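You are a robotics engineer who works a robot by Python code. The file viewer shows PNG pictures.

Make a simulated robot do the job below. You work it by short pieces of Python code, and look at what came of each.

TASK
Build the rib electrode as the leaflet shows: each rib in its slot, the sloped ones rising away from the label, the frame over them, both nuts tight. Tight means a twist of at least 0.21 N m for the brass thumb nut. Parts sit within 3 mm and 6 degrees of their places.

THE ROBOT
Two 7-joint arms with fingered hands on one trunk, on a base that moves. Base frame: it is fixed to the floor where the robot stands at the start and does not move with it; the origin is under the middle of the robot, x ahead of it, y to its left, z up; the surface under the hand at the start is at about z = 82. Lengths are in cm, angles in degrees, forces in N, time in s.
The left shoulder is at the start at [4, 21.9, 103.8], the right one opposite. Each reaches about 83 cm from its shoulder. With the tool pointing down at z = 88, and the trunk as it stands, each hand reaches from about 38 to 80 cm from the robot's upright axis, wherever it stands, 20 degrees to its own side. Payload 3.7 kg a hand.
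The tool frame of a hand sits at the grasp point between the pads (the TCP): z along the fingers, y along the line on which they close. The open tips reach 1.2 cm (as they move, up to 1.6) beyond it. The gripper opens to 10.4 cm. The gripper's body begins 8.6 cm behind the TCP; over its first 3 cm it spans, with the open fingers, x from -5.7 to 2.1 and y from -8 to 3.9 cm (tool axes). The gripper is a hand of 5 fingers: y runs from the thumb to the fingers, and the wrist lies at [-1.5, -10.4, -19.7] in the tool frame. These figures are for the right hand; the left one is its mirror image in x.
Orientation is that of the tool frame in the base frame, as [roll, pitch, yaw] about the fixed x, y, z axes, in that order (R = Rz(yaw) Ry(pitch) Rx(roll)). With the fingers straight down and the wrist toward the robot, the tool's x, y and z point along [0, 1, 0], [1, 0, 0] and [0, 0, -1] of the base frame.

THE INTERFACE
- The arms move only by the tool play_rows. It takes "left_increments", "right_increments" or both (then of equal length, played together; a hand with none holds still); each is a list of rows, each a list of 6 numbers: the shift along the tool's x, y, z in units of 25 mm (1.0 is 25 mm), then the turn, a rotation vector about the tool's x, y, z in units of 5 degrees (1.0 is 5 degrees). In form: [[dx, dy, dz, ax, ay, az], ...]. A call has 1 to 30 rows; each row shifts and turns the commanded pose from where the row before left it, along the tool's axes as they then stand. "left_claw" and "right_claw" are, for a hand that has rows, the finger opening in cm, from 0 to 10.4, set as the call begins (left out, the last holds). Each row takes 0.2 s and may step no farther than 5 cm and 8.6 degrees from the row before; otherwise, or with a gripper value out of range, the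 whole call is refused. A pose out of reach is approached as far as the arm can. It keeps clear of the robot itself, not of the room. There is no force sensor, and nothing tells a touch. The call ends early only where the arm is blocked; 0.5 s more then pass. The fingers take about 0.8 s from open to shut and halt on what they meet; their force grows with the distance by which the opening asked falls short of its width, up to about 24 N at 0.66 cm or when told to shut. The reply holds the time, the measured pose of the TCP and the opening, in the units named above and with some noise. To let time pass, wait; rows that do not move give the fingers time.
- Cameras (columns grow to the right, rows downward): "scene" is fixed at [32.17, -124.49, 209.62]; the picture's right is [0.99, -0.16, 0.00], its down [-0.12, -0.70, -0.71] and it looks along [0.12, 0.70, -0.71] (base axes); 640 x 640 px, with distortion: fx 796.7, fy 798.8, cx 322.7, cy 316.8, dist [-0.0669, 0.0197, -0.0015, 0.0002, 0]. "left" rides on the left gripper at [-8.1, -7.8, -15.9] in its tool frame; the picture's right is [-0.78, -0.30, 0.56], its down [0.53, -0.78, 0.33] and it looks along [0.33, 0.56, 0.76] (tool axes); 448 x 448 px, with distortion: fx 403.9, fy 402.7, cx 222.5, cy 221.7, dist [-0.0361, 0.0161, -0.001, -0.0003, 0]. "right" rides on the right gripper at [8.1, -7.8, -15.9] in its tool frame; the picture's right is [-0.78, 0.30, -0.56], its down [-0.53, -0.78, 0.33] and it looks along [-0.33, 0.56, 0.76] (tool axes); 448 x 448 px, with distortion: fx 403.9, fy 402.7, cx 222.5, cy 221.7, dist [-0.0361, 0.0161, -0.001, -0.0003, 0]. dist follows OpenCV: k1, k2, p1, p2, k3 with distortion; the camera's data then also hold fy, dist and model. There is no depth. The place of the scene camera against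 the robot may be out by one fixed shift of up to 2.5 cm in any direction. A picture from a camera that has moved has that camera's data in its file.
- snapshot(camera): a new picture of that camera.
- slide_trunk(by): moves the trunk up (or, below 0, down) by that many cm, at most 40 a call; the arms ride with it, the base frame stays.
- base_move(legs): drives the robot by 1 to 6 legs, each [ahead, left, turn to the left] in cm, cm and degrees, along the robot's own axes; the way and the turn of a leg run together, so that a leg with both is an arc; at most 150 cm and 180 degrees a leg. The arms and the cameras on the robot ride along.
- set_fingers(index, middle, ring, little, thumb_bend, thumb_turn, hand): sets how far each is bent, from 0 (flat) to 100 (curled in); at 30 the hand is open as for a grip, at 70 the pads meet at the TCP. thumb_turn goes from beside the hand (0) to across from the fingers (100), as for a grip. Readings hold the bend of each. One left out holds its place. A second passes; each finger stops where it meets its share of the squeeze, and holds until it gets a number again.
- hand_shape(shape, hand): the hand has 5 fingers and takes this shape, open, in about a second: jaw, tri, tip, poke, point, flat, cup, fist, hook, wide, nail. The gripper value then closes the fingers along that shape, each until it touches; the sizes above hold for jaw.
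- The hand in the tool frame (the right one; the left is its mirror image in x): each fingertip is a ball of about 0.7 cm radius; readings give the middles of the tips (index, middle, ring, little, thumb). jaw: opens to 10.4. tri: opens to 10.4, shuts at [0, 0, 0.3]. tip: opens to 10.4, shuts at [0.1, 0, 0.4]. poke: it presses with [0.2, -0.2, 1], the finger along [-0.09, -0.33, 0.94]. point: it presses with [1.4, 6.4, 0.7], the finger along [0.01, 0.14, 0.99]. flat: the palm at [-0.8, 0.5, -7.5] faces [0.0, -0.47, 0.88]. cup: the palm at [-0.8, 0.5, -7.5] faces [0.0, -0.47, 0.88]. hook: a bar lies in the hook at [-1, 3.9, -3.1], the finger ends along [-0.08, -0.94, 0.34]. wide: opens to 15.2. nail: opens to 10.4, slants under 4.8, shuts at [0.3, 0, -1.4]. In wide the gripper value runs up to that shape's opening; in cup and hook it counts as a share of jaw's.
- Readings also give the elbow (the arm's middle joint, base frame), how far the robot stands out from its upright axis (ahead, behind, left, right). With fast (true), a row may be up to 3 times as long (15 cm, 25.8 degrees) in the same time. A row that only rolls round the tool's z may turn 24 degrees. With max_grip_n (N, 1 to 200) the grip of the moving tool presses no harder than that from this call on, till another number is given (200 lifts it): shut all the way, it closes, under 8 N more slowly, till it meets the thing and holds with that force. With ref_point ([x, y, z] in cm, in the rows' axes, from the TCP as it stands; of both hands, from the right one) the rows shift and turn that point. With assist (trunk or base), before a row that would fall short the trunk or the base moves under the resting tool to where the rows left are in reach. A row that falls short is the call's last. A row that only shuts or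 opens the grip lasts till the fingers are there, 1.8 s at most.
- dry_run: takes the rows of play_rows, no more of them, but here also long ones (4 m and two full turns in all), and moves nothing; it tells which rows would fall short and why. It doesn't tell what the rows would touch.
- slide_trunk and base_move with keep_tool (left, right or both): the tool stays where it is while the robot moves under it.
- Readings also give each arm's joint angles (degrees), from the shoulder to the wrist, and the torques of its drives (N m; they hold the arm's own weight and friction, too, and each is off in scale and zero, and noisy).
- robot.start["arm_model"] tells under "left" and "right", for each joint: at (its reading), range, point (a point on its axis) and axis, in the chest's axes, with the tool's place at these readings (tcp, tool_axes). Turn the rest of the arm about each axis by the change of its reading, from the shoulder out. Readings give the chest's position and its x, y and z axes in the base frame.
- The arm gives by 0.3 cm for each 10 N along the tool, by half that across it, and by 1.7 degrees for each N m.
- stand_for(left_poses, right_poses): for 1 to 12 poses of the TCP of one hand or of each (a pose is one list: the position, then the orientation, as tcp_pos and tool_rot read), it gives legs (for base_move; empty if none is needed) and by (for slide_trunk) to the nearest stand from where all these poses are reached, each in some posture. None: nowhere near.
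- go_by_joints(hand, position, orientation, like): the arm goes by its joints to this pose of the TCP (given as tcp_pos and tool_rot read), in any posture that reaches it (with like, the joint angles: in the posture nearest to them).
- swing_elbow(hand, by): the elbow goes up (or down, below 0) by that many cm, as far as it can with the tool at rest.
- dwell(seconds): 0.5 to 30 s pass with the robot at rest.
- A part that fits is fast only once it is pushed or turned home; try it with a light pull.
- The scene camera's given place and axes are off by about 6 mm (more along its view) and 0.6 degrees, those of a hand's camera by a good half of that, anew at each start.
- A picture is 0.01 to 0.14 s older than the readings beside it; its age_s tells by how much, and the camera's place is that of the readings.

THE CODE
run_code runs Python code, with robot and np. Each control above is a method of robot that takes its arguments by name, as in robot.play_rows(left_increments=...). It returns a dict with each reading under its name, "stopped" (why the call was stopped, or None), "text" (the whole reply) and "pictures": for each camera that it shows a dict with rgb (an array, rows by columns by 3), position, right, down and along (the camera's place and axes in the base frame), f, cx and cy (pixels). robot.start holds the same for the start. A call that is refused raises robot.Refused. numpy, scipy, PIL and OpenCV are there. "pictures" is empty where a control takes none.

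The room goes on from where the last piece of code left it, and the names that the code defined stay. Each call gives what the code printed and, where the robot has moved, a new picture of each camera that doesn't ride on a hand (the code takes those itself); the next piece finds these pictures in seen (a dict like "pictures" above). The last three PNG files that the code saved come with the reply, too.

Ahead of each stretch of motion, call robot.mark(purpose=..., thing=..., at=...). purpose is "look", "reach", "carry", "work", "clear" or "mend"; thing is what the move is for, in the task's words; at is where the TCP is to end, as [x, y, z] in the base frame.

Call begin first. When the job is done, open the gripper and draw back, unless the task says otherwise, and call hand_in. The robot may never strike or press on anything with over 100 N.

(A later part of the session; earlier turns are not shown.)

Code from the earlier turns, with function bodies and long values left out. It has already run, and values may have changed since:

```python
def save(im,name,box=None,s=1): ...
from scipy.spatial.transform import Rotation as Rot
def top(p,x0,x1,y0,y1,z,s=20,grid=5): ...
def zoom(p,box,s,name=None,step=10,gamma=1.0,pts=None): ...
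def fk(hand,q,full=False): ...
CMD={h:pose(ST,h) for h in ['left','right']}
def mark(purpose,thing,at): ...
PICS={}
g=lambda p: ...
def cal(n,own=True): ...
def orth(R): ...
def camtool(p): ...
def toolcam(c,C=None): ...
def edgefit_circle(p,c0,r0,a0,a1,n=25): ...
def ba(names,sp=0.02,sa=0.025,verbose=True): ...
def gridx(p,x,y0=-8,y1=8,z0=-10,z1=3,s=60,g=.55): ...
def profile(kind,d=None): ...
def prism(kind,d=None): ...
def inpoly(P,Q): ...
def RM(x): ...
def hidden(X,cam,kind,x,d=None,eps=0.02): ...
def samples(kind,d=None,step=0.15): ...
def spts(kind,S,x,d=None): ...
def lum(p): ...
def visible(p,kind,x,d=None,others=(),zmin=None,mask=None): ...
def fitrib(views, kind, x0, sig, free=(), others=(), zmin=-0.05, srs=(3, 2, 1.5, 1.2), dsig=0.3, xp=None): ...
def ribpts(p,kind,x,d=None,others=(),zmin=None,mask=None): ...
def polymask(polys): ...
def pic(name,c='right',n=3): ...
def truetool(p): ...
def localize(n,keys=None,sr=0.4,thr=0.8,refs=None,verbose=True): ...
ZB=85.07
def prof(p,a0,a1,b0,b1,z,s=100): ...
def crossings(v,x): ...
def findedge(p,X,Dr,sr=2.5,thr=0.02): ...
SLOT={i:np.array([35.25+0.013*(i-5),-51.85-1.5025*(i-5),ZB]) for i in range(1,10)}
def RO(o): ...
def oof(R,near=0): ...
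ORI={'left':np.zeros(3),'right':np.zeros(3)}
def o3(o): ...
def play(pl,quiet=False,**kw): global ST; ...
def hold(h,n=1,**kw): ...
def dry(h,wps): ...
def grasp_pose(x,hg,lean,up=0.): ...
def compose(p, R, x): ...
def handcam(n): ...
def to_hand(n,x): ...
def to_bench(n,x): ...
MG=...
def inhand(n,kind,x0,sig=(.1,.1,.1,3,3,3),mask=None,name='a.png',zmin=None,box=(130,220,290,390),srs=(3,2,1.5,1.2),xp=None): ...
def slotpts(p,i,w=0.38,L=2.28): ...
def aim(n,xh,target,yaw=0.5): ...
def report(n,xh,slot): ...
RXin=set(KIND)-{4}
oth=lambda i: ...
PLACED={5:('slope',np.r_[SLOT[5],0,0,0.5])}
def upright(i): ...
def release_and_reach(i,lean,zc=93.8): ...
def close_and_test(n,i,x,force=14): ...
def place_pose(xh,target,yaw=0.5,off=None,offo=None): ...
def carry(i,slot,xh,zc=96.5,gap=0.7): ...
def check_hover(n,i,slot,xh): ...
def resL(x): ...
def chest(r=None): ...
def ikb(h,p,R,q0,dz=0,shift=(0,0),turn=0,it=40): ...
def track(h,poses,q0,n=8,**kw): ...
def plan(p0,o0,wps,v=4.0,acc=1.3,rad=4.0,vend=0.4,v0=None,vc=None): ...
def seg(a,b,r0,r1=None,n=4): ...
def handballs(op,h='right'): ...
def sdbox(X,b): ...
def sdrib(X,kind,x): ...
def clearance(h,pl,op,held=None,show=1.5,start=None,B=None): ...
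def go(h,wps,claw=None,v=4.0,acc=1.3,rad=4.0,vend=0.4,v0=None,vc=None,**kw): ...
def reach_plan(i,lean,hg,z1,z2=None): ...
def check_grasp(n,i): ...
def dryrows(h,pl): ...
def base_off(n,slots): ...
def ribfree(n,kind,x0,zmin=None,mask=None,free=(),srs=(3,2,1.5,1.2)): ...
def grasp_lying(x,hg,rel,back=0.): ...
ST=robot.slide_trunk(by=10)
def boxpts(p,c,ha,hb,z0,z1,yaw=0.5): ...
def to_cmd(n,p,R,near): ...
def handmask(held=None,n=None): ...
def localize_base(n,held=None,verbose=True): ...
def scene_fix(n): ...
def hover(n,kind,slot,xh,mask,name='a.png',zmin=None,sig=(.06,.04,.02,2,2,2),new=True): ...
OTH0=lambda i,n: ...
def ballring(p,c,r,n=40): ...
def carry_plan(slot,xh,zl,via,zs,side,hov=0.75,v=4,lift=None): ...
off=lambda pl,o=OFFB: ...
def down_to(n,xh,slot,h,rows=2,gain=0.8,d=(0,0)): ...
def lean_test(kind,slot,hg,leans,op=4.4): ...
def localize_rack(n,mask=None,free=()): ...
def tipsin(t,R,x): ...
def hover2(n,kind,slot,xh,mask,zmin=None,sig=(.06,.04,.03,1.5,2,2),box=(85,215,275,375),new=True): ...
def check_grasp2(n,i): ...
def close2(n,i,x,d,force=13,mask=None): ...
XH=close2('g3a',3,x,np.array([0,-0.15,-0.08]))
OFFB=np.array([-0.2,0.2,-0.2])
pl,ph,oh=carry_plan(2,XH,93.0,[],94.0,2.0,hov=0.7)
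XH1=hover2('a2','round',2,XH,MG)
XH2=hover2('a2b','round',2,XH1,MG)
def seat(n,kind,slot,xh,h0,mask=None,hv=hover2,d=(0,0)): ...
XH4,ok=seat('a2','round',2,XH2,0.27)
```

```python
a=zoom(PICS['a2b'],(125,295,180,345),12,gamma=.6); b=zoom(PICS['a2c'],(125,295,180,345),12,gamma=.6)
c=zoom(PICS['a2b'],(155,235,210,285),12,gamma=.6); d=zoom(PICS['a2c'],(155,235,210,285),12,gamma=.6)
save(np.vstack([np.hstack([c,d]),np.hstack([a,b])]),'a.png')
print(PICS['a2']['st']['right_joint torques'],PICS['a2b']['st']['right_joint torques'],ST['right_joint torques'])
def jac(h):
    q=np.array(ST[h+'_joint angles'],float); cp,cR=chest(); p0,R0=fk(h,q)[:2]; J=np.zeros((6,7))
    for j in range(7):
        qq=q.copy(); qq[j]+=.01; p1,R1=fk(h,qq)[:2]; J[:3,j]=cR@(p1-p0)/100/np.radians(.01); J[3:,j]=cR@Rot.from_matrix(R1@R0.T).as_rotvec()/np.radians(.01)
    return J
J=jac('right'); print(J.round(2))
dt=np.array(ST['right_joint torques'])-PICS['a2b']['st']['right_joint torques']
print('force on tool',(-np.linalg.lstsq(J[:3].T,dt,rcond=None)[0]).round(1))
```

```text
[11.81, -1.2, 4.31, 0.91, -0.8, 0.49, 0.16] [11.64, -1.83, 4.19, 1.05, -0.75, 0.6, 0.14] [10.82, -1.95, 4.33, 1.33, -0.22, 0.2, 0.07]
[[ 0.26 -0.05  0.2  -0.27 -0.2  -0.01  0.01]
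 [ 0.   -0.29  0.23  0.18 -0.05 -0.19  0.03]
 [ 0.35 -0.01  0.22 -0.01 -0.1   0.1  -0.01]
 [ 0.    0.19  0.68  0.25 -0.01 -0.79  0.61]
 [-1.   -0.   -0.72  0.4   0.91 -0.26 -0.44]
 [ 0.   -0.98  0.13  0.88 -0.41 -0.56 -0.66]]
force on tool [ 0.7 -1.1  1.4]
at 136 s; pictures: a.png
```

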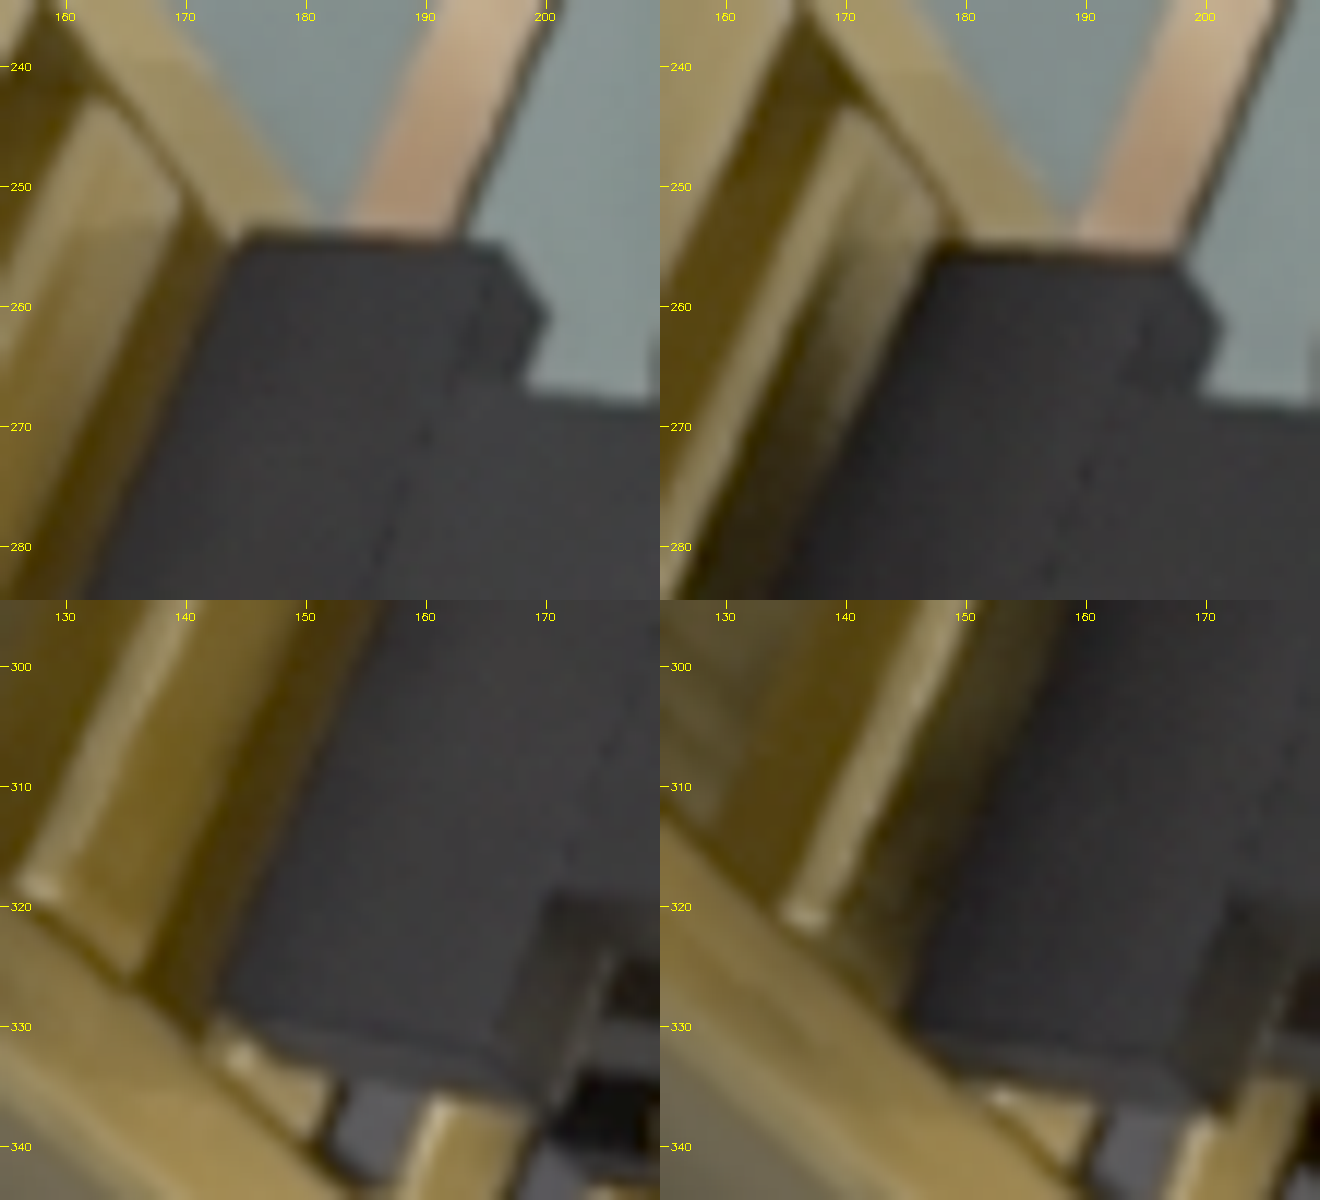

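```python
p0,o0=CMD['right'][0].copy(),ORI['right'].copy()
play({'right':[(p0+[0,-.04,-0.35],o0),(p0+[0,-.05,-0.75],o0),(p0+[0,-.05,-1.12],o0)]})
XH4=hover2('a2d','round',2,XH4,MG,zmin=-0.05,sig=(.06,.06,.1,2,2,2))
dt=np.array(ST['right_joint torques'])-PICS['a2b']['st']['right_joint torques']
print('force on tool',(-np.linalg.lstsq(J[:3].T,dt,rcond=None)[0]).round(1))
```

```text
right t 137.4 cmd [ 35.43 -47.41  87.01] yaw 0.5 err [-0.07  0.28  0.11] [-0.1 -0.2  0.2] grip 2.14 q [100, 46, -126, 135, -144, 97, -95]
a2d tool by camera [ 35.36 -47.23  86.99] -cmd [-0.07  0.18 -0.03] [-0.03 -0.16  0.03]
a2d edges [10 54 18] tool [ 35.36 -47.21  86.96] -cmd [-0.07  0.2  -0.05] [-0.07 -0.15  0.09] [-0.02  0.03 -0.01]
round x [-0.14  0.81 -1.56 30.96 -0.05  0.71] +- [0.04 0.03 0.06 0.73 0.56 0.53] {} n 27 med 0.24
foot-slot [ 0.01 -0.13 -1.29] shoulder-slot [ 0.01 -0.06  0.14] yaw,pitch,roll [ 1.2  0.  -2.7]
force on tool [ 0.8 -1.6  3.9]
at 137 s; pictures: scene, a.png
```

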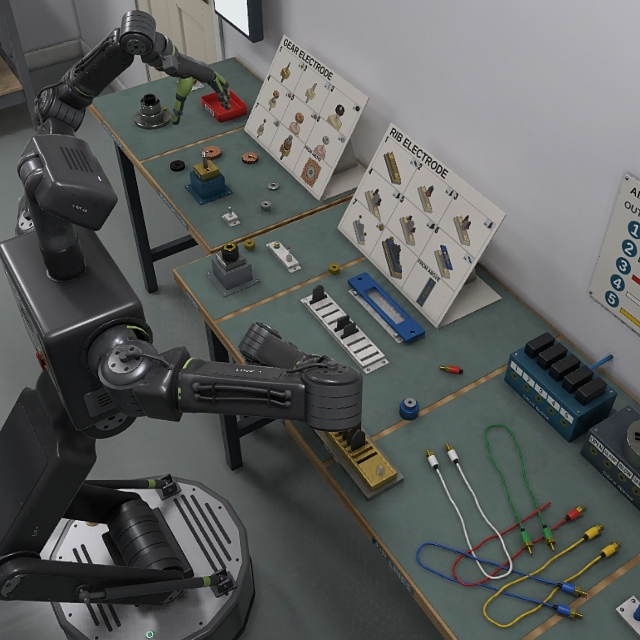

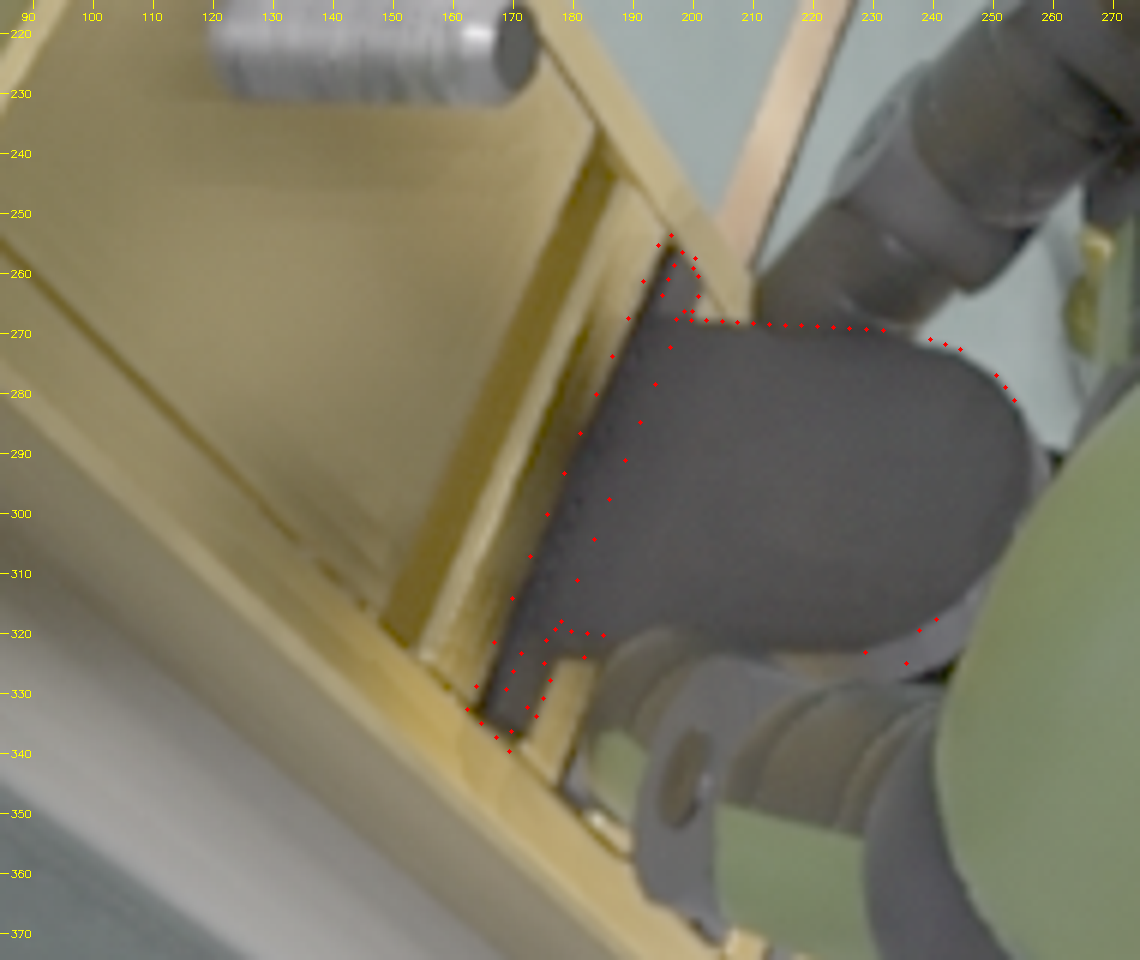

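```python
PLACED[2]=('round',np.r_[SLOT[2][:2],85.12,0,0,0.5])
OFF=np.array([-0.08,0.38,-0.26])
p0,o0=CMD['right'][0].copy(),ORI['right'].copy()
pg,og=grasp_pose(upright(1),1.48,-3); print(pg,og)
wps=[(p0+[0,1.2,5.5],o0),([pg[0],pg[1],92.0],og),(pg,og)]
pl=plan(p0,o0,wps,v=4,acc=1.0,rad=[2.5,2.5],vend=.3,vc=[2.2,2.2])
clearance('right',off(pl,OFF),4.4,show=2.0,start=(p0+OFFB,o0))
r=dryrows('right',pl)
```

```text
[ 51.532356   -14.81790793  85.76835765] [ 0.40045131 -3.27224019  0.24924991]
18 rows; hand/brass 0.71 (row -1.2, part [0.0, 3.0, 0.4]); hand/rack 1.10 (row 18.8, part [0.0, 3.0, 0.4]); hand/rack1 0.61 (row 16.9, part [0.0, -3.0, 0.3]); hand/slot4 1.59 (row -1.2, part [-4.1, 1.3, -4.5]); hand/slot3 0.96 (row -1.2, part [-2.6, 0.3, -3.6]); hand/slot2 0.54 (row -1.2, part [-1.0, 0.3, -3.2])
every row is in reach
at 137 s; pictures: scene
```

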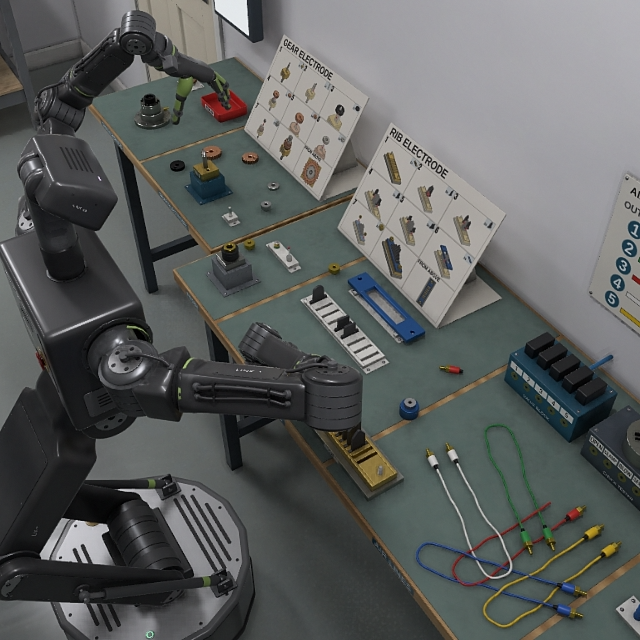

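```python
mark('clear','round rib',p0+[0,1.2,5.5])
hold('right',right_claw=4.4)
pic('a2e')
mark('reach','round rib',pg)
play({'right':pl})
x,q=check_grasp2('g1',1)
save(PICS['g1']['rgb'],'b.png',s=2)
zoom(PICS['a2e'],(85,215,275,375),5,'c.png',gamma=.45);
```

```text
right t 138.9 cmd [ 35.43 -47.41  87.01] yaw 0.5 err [-0.1   0.26 -0.  ] [-0.1 -0.2  0.1] grip 4.33 q [100, 46, -126, 135, -144, 97, -95]
a2e tool by camera [ 35.36 -47.16  86.94] -cmd [-0.07  0.25 -0.07] [-0.21  0.07  0.15]
right t 142.8 cmd [ 51.53 -14.82  85.77] yaw 0.4 err [-0.02  0.49 -0.23] [-0.2 -0.2 -0.2] grip 4.33 q [86, 7, -102, 82, -130, 68, -92]
g1 tool by camera [ 51.44 -14.43  85.3 ] -cmd [-0.09  0.39 -0.47] [-0.18 -0.12 -0.06]
g1 n 13 med 0.37 tool [ 51.51 -14.46  85.33] -cmd [-0.02  0.36 -0.43] [-0.21 -0.13 -0.09]
g1 rack [1, 5, 6] med 0.36 -cmd [-0.01  0.36 -0.41] {}
round x [ 51.28 -14.4   83.63   0.65   0.22   0.87] +- [0.02 0.02 0.03 0.31 0.35 0.35] {} n 74 med 0.45
tips [[3.23, -0.02, 1.35], [-2.65, 0.03, 1.43]]
at 143 s; pictures: scene, a.png, b.png, c.png
```

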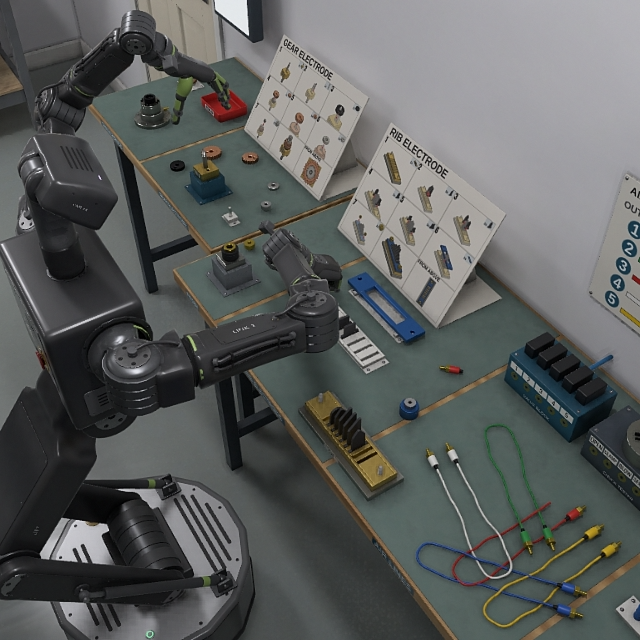

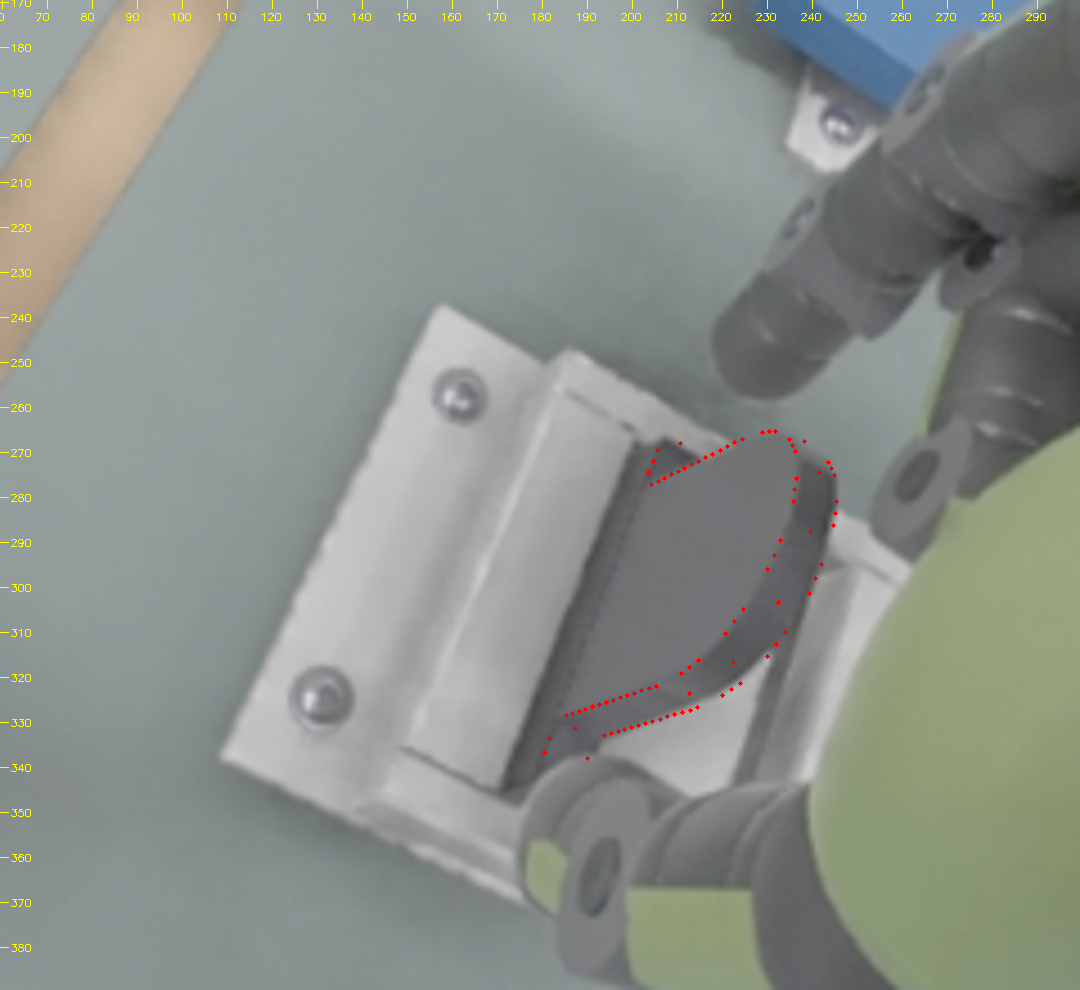

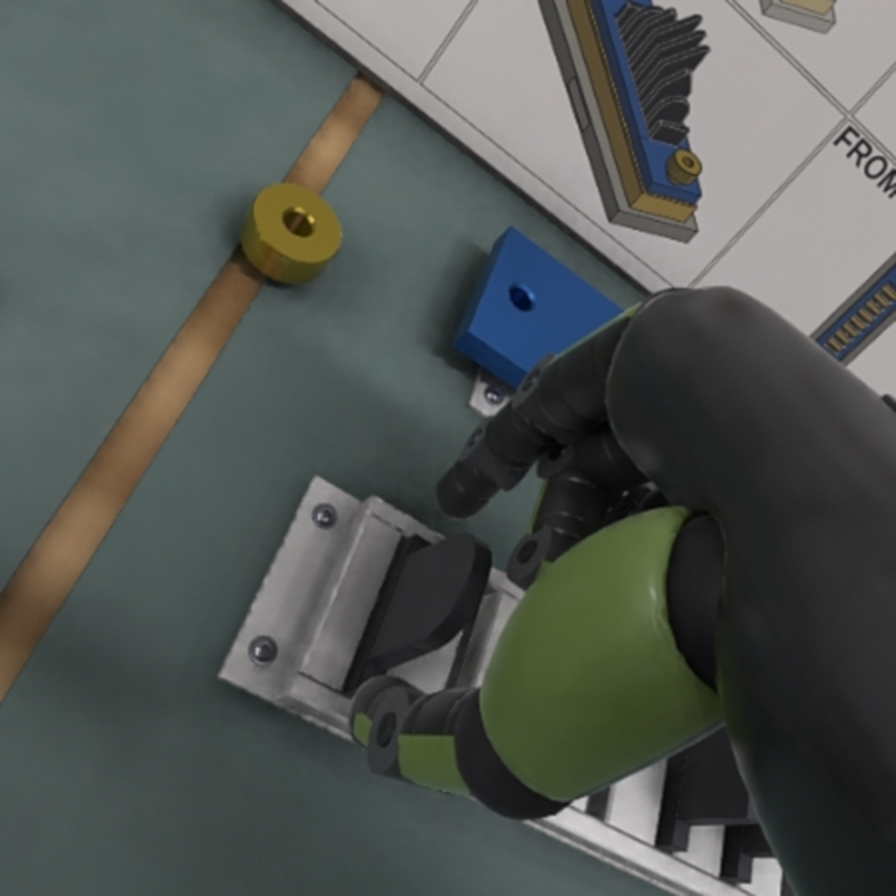

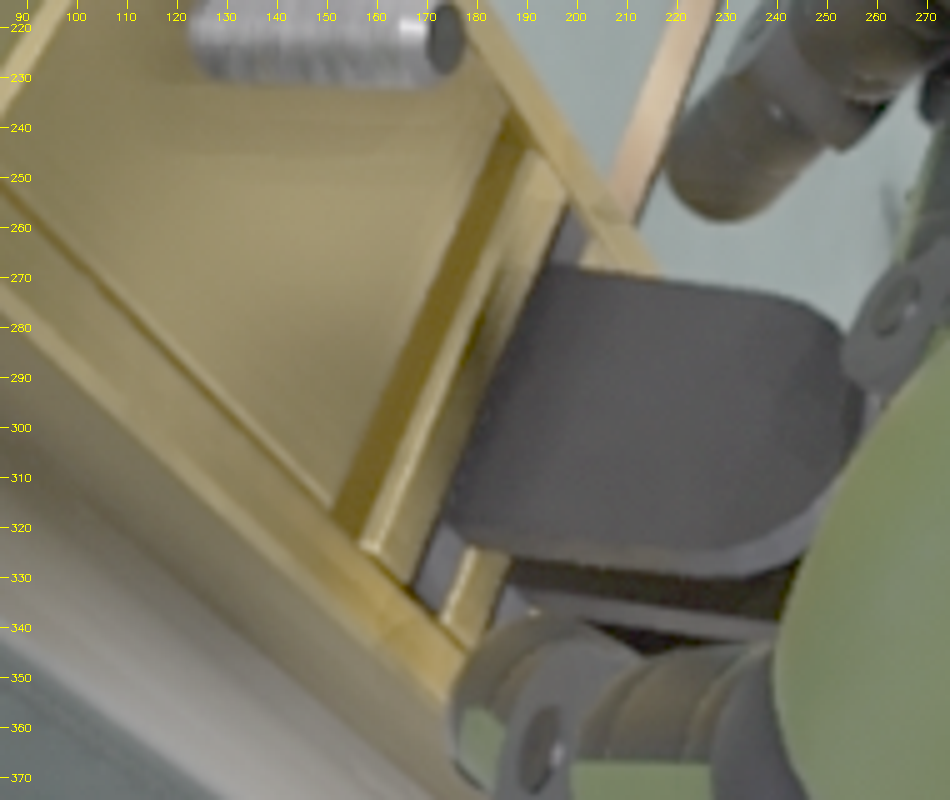

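```python
XH=close2('g1a',1,x,np.array([0,0,0.]))
RXin.discard(1)
OFFB=np.array([-0.1,0.22,-0.15]); OFFOB=np.array([0.,0.15,0.1])
pl,ph,oh=carry_plan(8,XH,92.5,[[44.5,-57.5,94.5]],93.0,-1.8,hov=0.7)
print(ph,oh)
clearance('right',off(pl,OFFB),2.5,held=('round',XH),show=2.5,start=(CMD['right'][0]+OFF,ORI['right']))
r=dryrows('right',pl)
```

```text
right t 144.5 cmd [ 51.53 -14.82  85.77] yaw 0.4 err [-0.01  0.47 -0.18] [-0.2 -0.3 -0.2] grip 2.4 q [86, 7, -102, 82, -130, 68, -92]
g1a tool by camera [ 51.43 -14.44  85.36] -cmd [-0.1   0.38 -0.41] [-0.18 -0.18 -0.06]
g1a n 13 med 0.28 tool [ 51.51 -14.48  85.39] -cmd [-0.02  0.34 -0.38] [-0.21 -0.2  -0.08]
g1a rack [1, 5, 6] med 0.27 -cmd [-0.03  0.31 -0.41] {}
[-0.23  0.01 -1.73 -2.42  0.18  0.5 ]
round x [-0.19  0.03 -1.75 -1.89  0.63  0.13] +- [0.03 0.02 0.03 0.36 0.74 0.45] {} n 43 med 0.26
tips [[1.92, -0.04, 1.38], [-1.9, -0.04, 1.43]]
[ 35.56103591 -56.65911618  89.09704871] [ 0.35481978 -2.0382735  -0.72618074]
23 rows; hand/table 2.47 (row -1.2, part [0.0, 2.0, 0.4]); hand/rack 1.10 (row -1.2, part [0.0, 2.0, 0.4]); hand/slot6 2.13 (row 23.8, part [0.0, -2.0, 0.3]); hand/slot7 0.56 (row 23.8, part [0.0, -2.0, 0.3]); rib/table 0.37 (row -1.2, part [-0.1, 2.0, 3.2]); rib/plate 2.42 (row 23.8, part [-0.2, -2.4, 3.1]); rib/brass 0.70 (row 23.8, part [-0.2, -2.4, 3.1]); rib/rack -1.00 (row -1.2, part [-0.3, 1.7, 3.2]); rib/slot6 2.50 (row 23.8, part [0.2, 1.2, 3.2]); rib/slot7 0.91 (row 23.8, part [0.3, -1.6, 0.2])
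every row is in reach
at 145 s; pictures: scene, a.png
```

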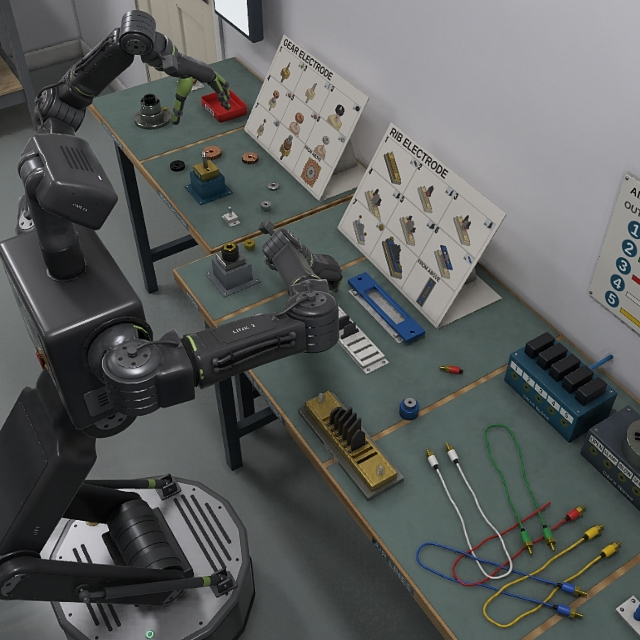

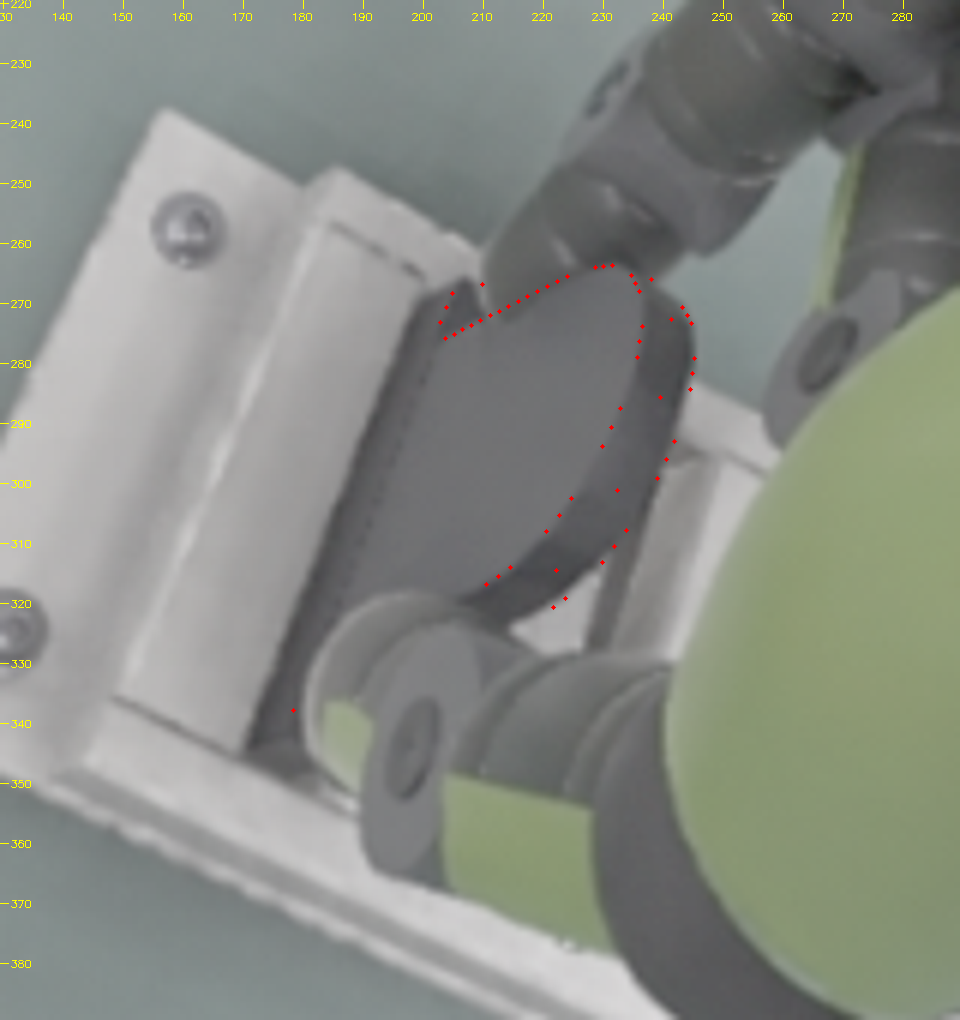

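```python
mark('carry','round rib',ph-[0,0,2.05])
play({'right':pl})
XH1=hover('a8','round',8,XH,MG)
```

```text
right t 150.1 cmd [ 35.56 -56.66  89.1 ] yaw 0.4 err [ 0.01  0.3  -0.16] [0.2 0.1 0. ] grip 2.41 q [89, 93, -102, 128, -124, 50, -132]
a8 tool by camera [ 35.51 -56.5   88.81] -cmd [-0.05  0.16 -0.28] [0.11 0.17 0.03]
a8 edges [ 7 39  0] tool [ 35.54 -56.42  88.82] -cmd [-0.02  0.24 -0.28] [0.12 0.16 0.04] [0.04 0.01 0.  ]
round x [-0.2   0.09 -1.75 -0.16  1.83 -0.61] +- [0.02 0.01 0.02 0.2  0.46 0.52] {} n 55 med 0.22
foot-slot [0.03 0.14 0.57] shoulder-slot [0.06 0.09 2.  ] yaw,pitch,roll [-0.1  1.3  2. ]
at 150 s; pictures: scene, a.png
```

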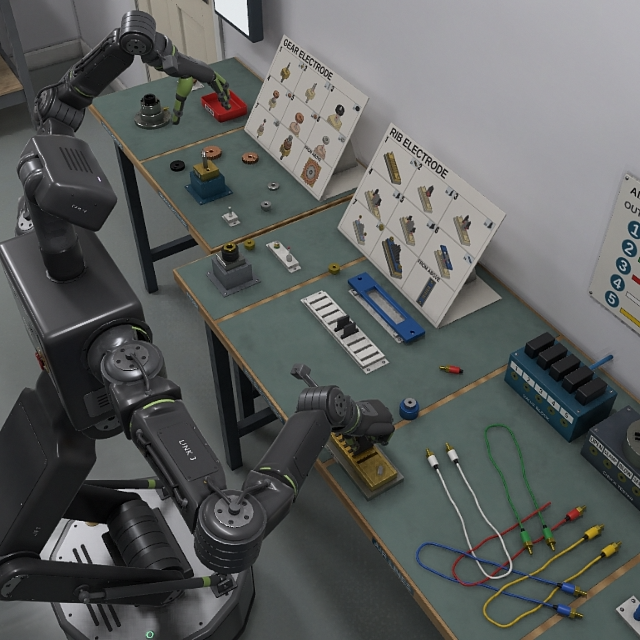

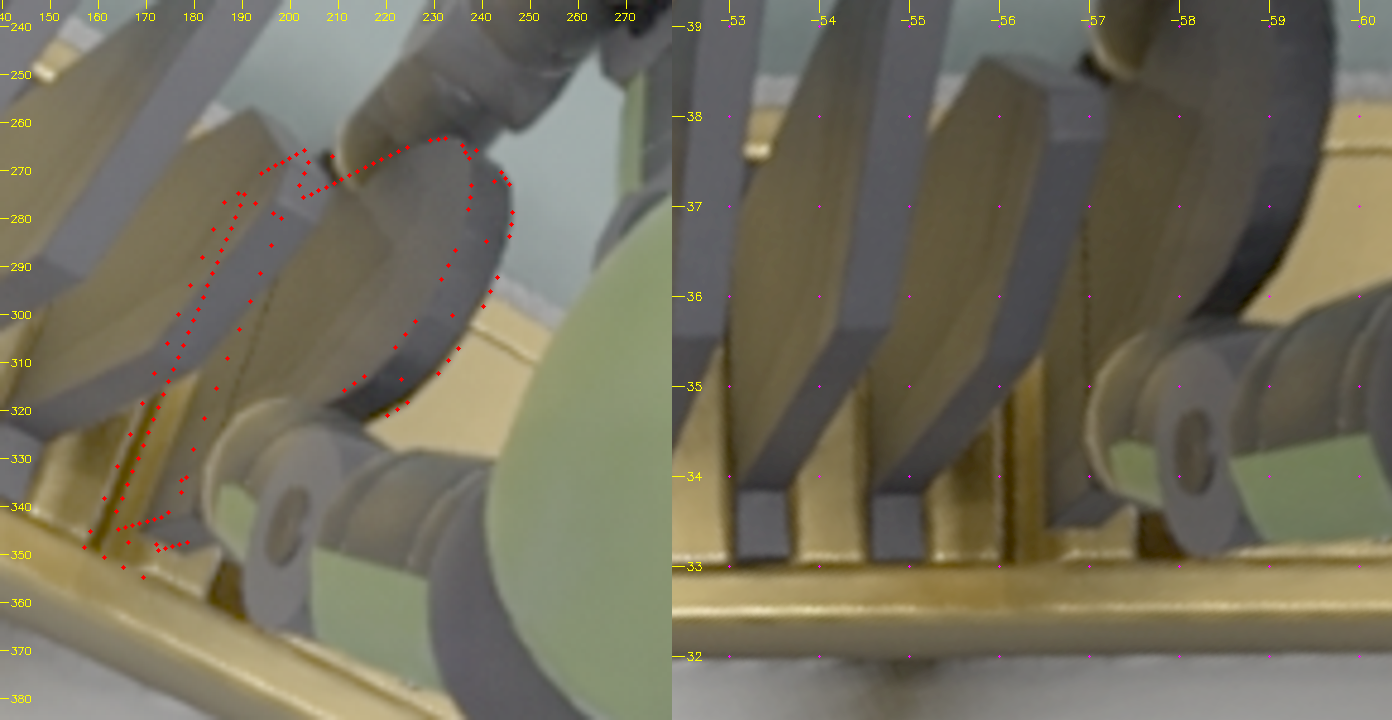

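```python
def fit_held(n,kind,x0,sig,mask,zmin=None,xp=None,srs=(3,2,1.5,1.2)):
    hc=handcam(n); others=[(k,to_hand(n,x)) for k,x in PLACED.values()]
    x,d=fitrib([(hc,mask)],kind,x0,sig,zmin=zmin,srs=srs,xp=xp,others=others); return x,others
def hover3(n,kind,slot,xh,mask,zmin=None,sig=(.06,.05,.03,2.5,2,2),box=(140,245,260,365),new=True,x0=None):
    p=pic(n) if new else PICS[n]
    localize_base(n,(kind,xh)); x,others=fit_held(n,kind,xh if x0 is None else x0,sig,mask,zmin,xp=xh); xb=report(n,x,slot)
    a=zoom(p,box,6,gamma=.45,pts=np.vstack([ribpts(handcam(n),kind,x,None,others,zmin,mask)]))
    b=top(cal(n),31.2,39.3,SLOT[slot][1]-4,SLOT[slot][1]+4,ZB,90,1); b=(255*(b/255.)**.6).astype(np.uint8)
    save(np.hstack([a[:720],b[:720]]),'a.png'); return x
x0=XH.copy(); x0[3]-=1.8; x0[1]-=.05
XH1=hover3('a8','round',8,XH,MG,new=False,x0=x0)
zoom(PICS['a8'],(150,305,200,360),16,'b.png',gamma=.55);
```

```text
a8 edges [ 7 39  0] tool [ 35.54 -56.42  88.82] -cmd [-0.02  0.24 -0.28] [0.12 0.16 0.04] [0.04 0.01 0.  ]
round x [-0.15 -0.1  -1.73 -3.48  1.12  0.2 ] +- [0.02 0.02 0.03 0.21 0.41 0.39] {} n 54 med 0.23
foot-slot [ 0.11 -0.13  0.58] shoulder-slot [ 0.12 -0.1   2.01] yaw,pitch,roll [ 0.6  0.6 -1.3]
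at 150 s; pictures: a.png, b.png
```

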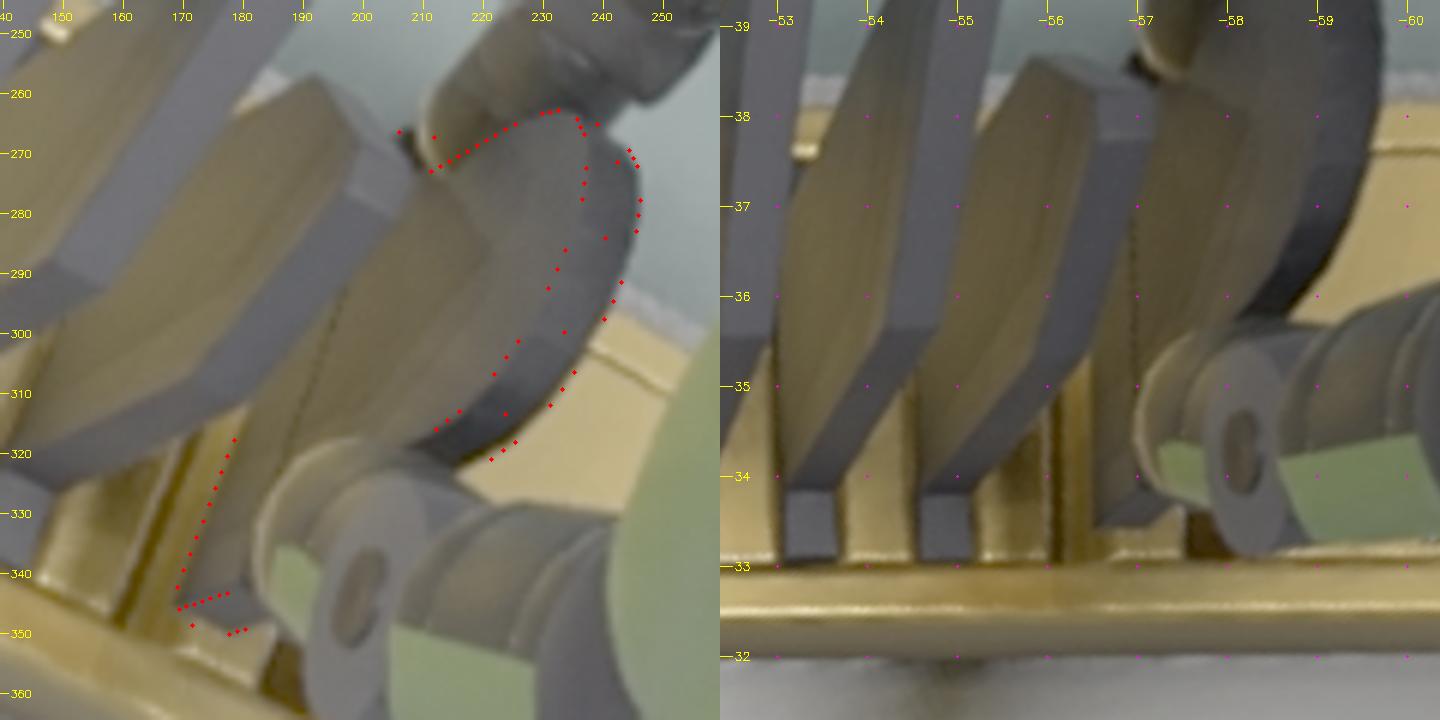

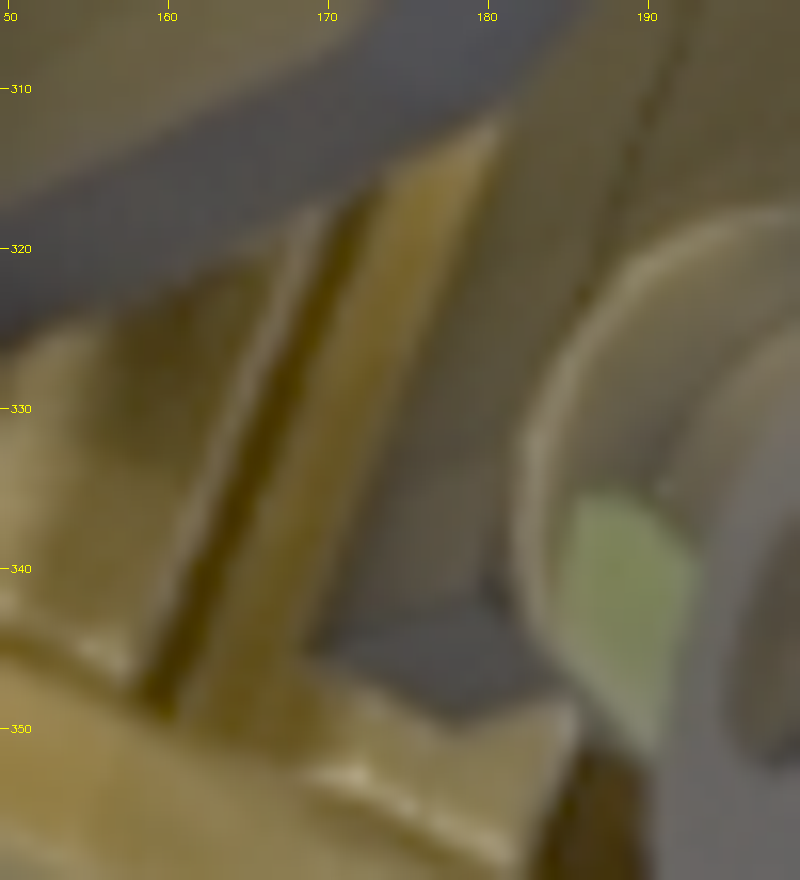

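```python
play({'right':down_to('a8',XH1,8,0.2,gain=.7,d=(-.02,0))})
XH2=hover3('a8b','round',8,XH1,MG)
```

```text
move [-0.11  0.04 -0.38] [-0.13 -1.32 -0.56]
right t 150.9 cmd [ 35.45 -56.62  88.72] yaw 0.2 err [-0.04  0.24 -0.21] [-0.1  0.3  0. ] grip 2.41 q [88, 94, -103, 128, -125, 48, -131]
a8b tool by camera [ 35.35 -56.36  88.43] -cmd [-0.1   0.26 -0.29] [-0.23  0.22  0.09]
a8b edges [ 9 36  1] tool [ 35.3  -56.37  88.4 ] -cmd [-0.16  0.25 -0.31] [-0.23  0.24  0.08] [ 0.04  0.02 -0.  ]
round x [-0.18 -0.02 -1.75 -1.93  1.63 -0.2 ] +- [0.03 0.02 0.03 0.25 0.56 0.62] {} n 48 med 0.19
foot-slot [-0.15  0.1   0.15] shoulder-slot [-0.14  0.07  1.58] yaw,pitch,roll [0.2 0.6 1.2]
at 151 s; pictures: scene, a.png
```

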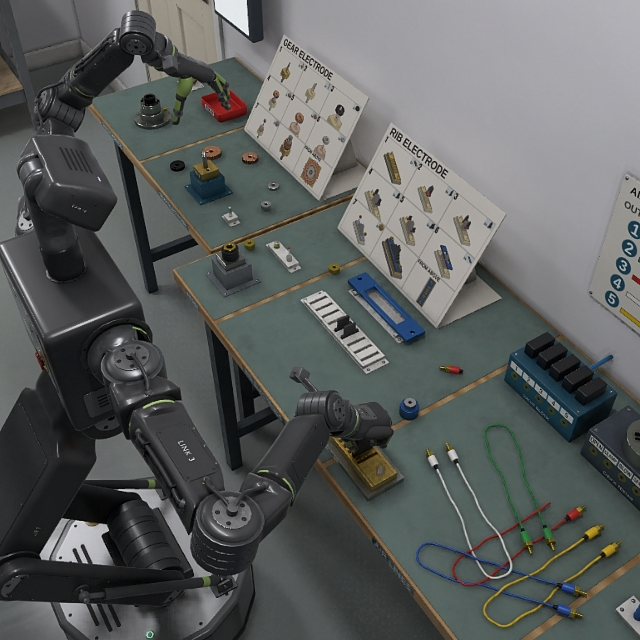

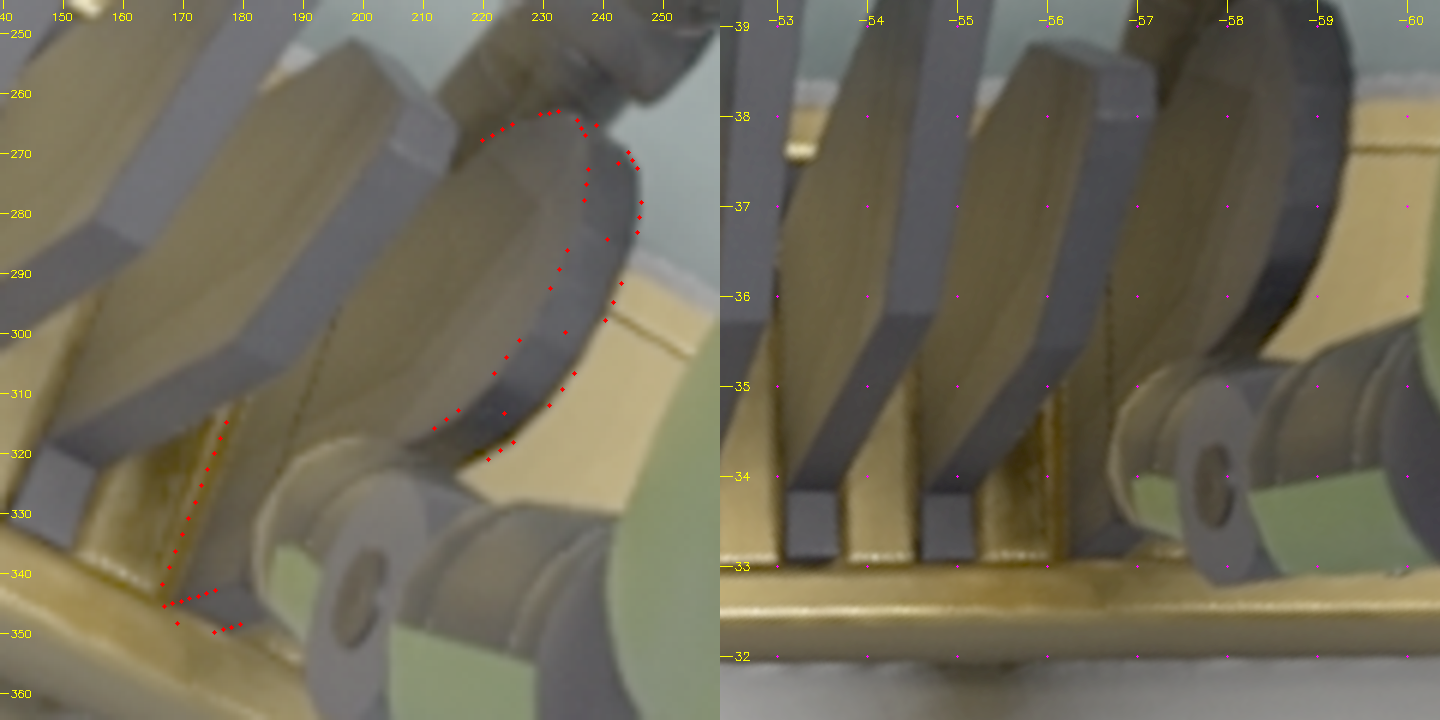

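```python
report('a8b',XH1,8)
p0,o0=CMD['right'][0].copy(),ORI['right'].copy()
play({'right':[(p0+[0.08,0,-0.05],o0),(p0+[0.08,0,-0.3],o0),(p0+[0.08,0,-0.58],o0)]})
XH3=hover3('a8c','round',8,XH1,MG,zmin=-.9,sig=(.05,.04,.05,1.5,2,2))
def force(n,h='right'):
    dt=np.array(ST[h+'_joint torques'])-PICS[n]['st'][h+'_joint torques']; J=jac(h)
    F=-np.linalg.lstsq(J[:3].T,dt,rcond=None)[0]; print('force on tool',F.round(1)); return F
force('a8b')
```

```text
foot-slot [-0.11 -0.03  0.17] shoulder-slot [-0.11 -0.02  1.6 ] yaw,pitch,roll [ 0.5  0.1 -0.4]
right t 152.0 cmd [ 35.53 -56.62  88.14] yaw 0.2 err [-0.04  0.27 -0.08] [-0.1  0.2  0.1] grip 2.44 q [87, 93, -103, 128, -126, 47, -130]
a8c tool by camera [ 35.54 -56.38  87.94] -cmd [ 0.01  0.24 -0.19] [-0.19  0.16  0.2 ]
a8c edges [ 9 38  2] tool [ 35.46 -56.34  87.95] -cmd [-0.07  0.28 -0.19] [-0.19  0.18  0.18] [ 0.04  0.01 -0.01]
round x [-0.17 -0.11 -1.75 -3.45  1.76  0.27] +- [0.03 0.03 0.04 0.57 0.75 0.64] {} n 33 med 0.18
foot-slot [ 0.02 -0.   -0.3 ] shoulder-slot [0.03 0.01 1.13] yaw,pitch,roll [ 0.7  0.6 -0.3]
force on tool [-0.   0.4  0.2]
at 152 s; pictures: scene, a.png
```

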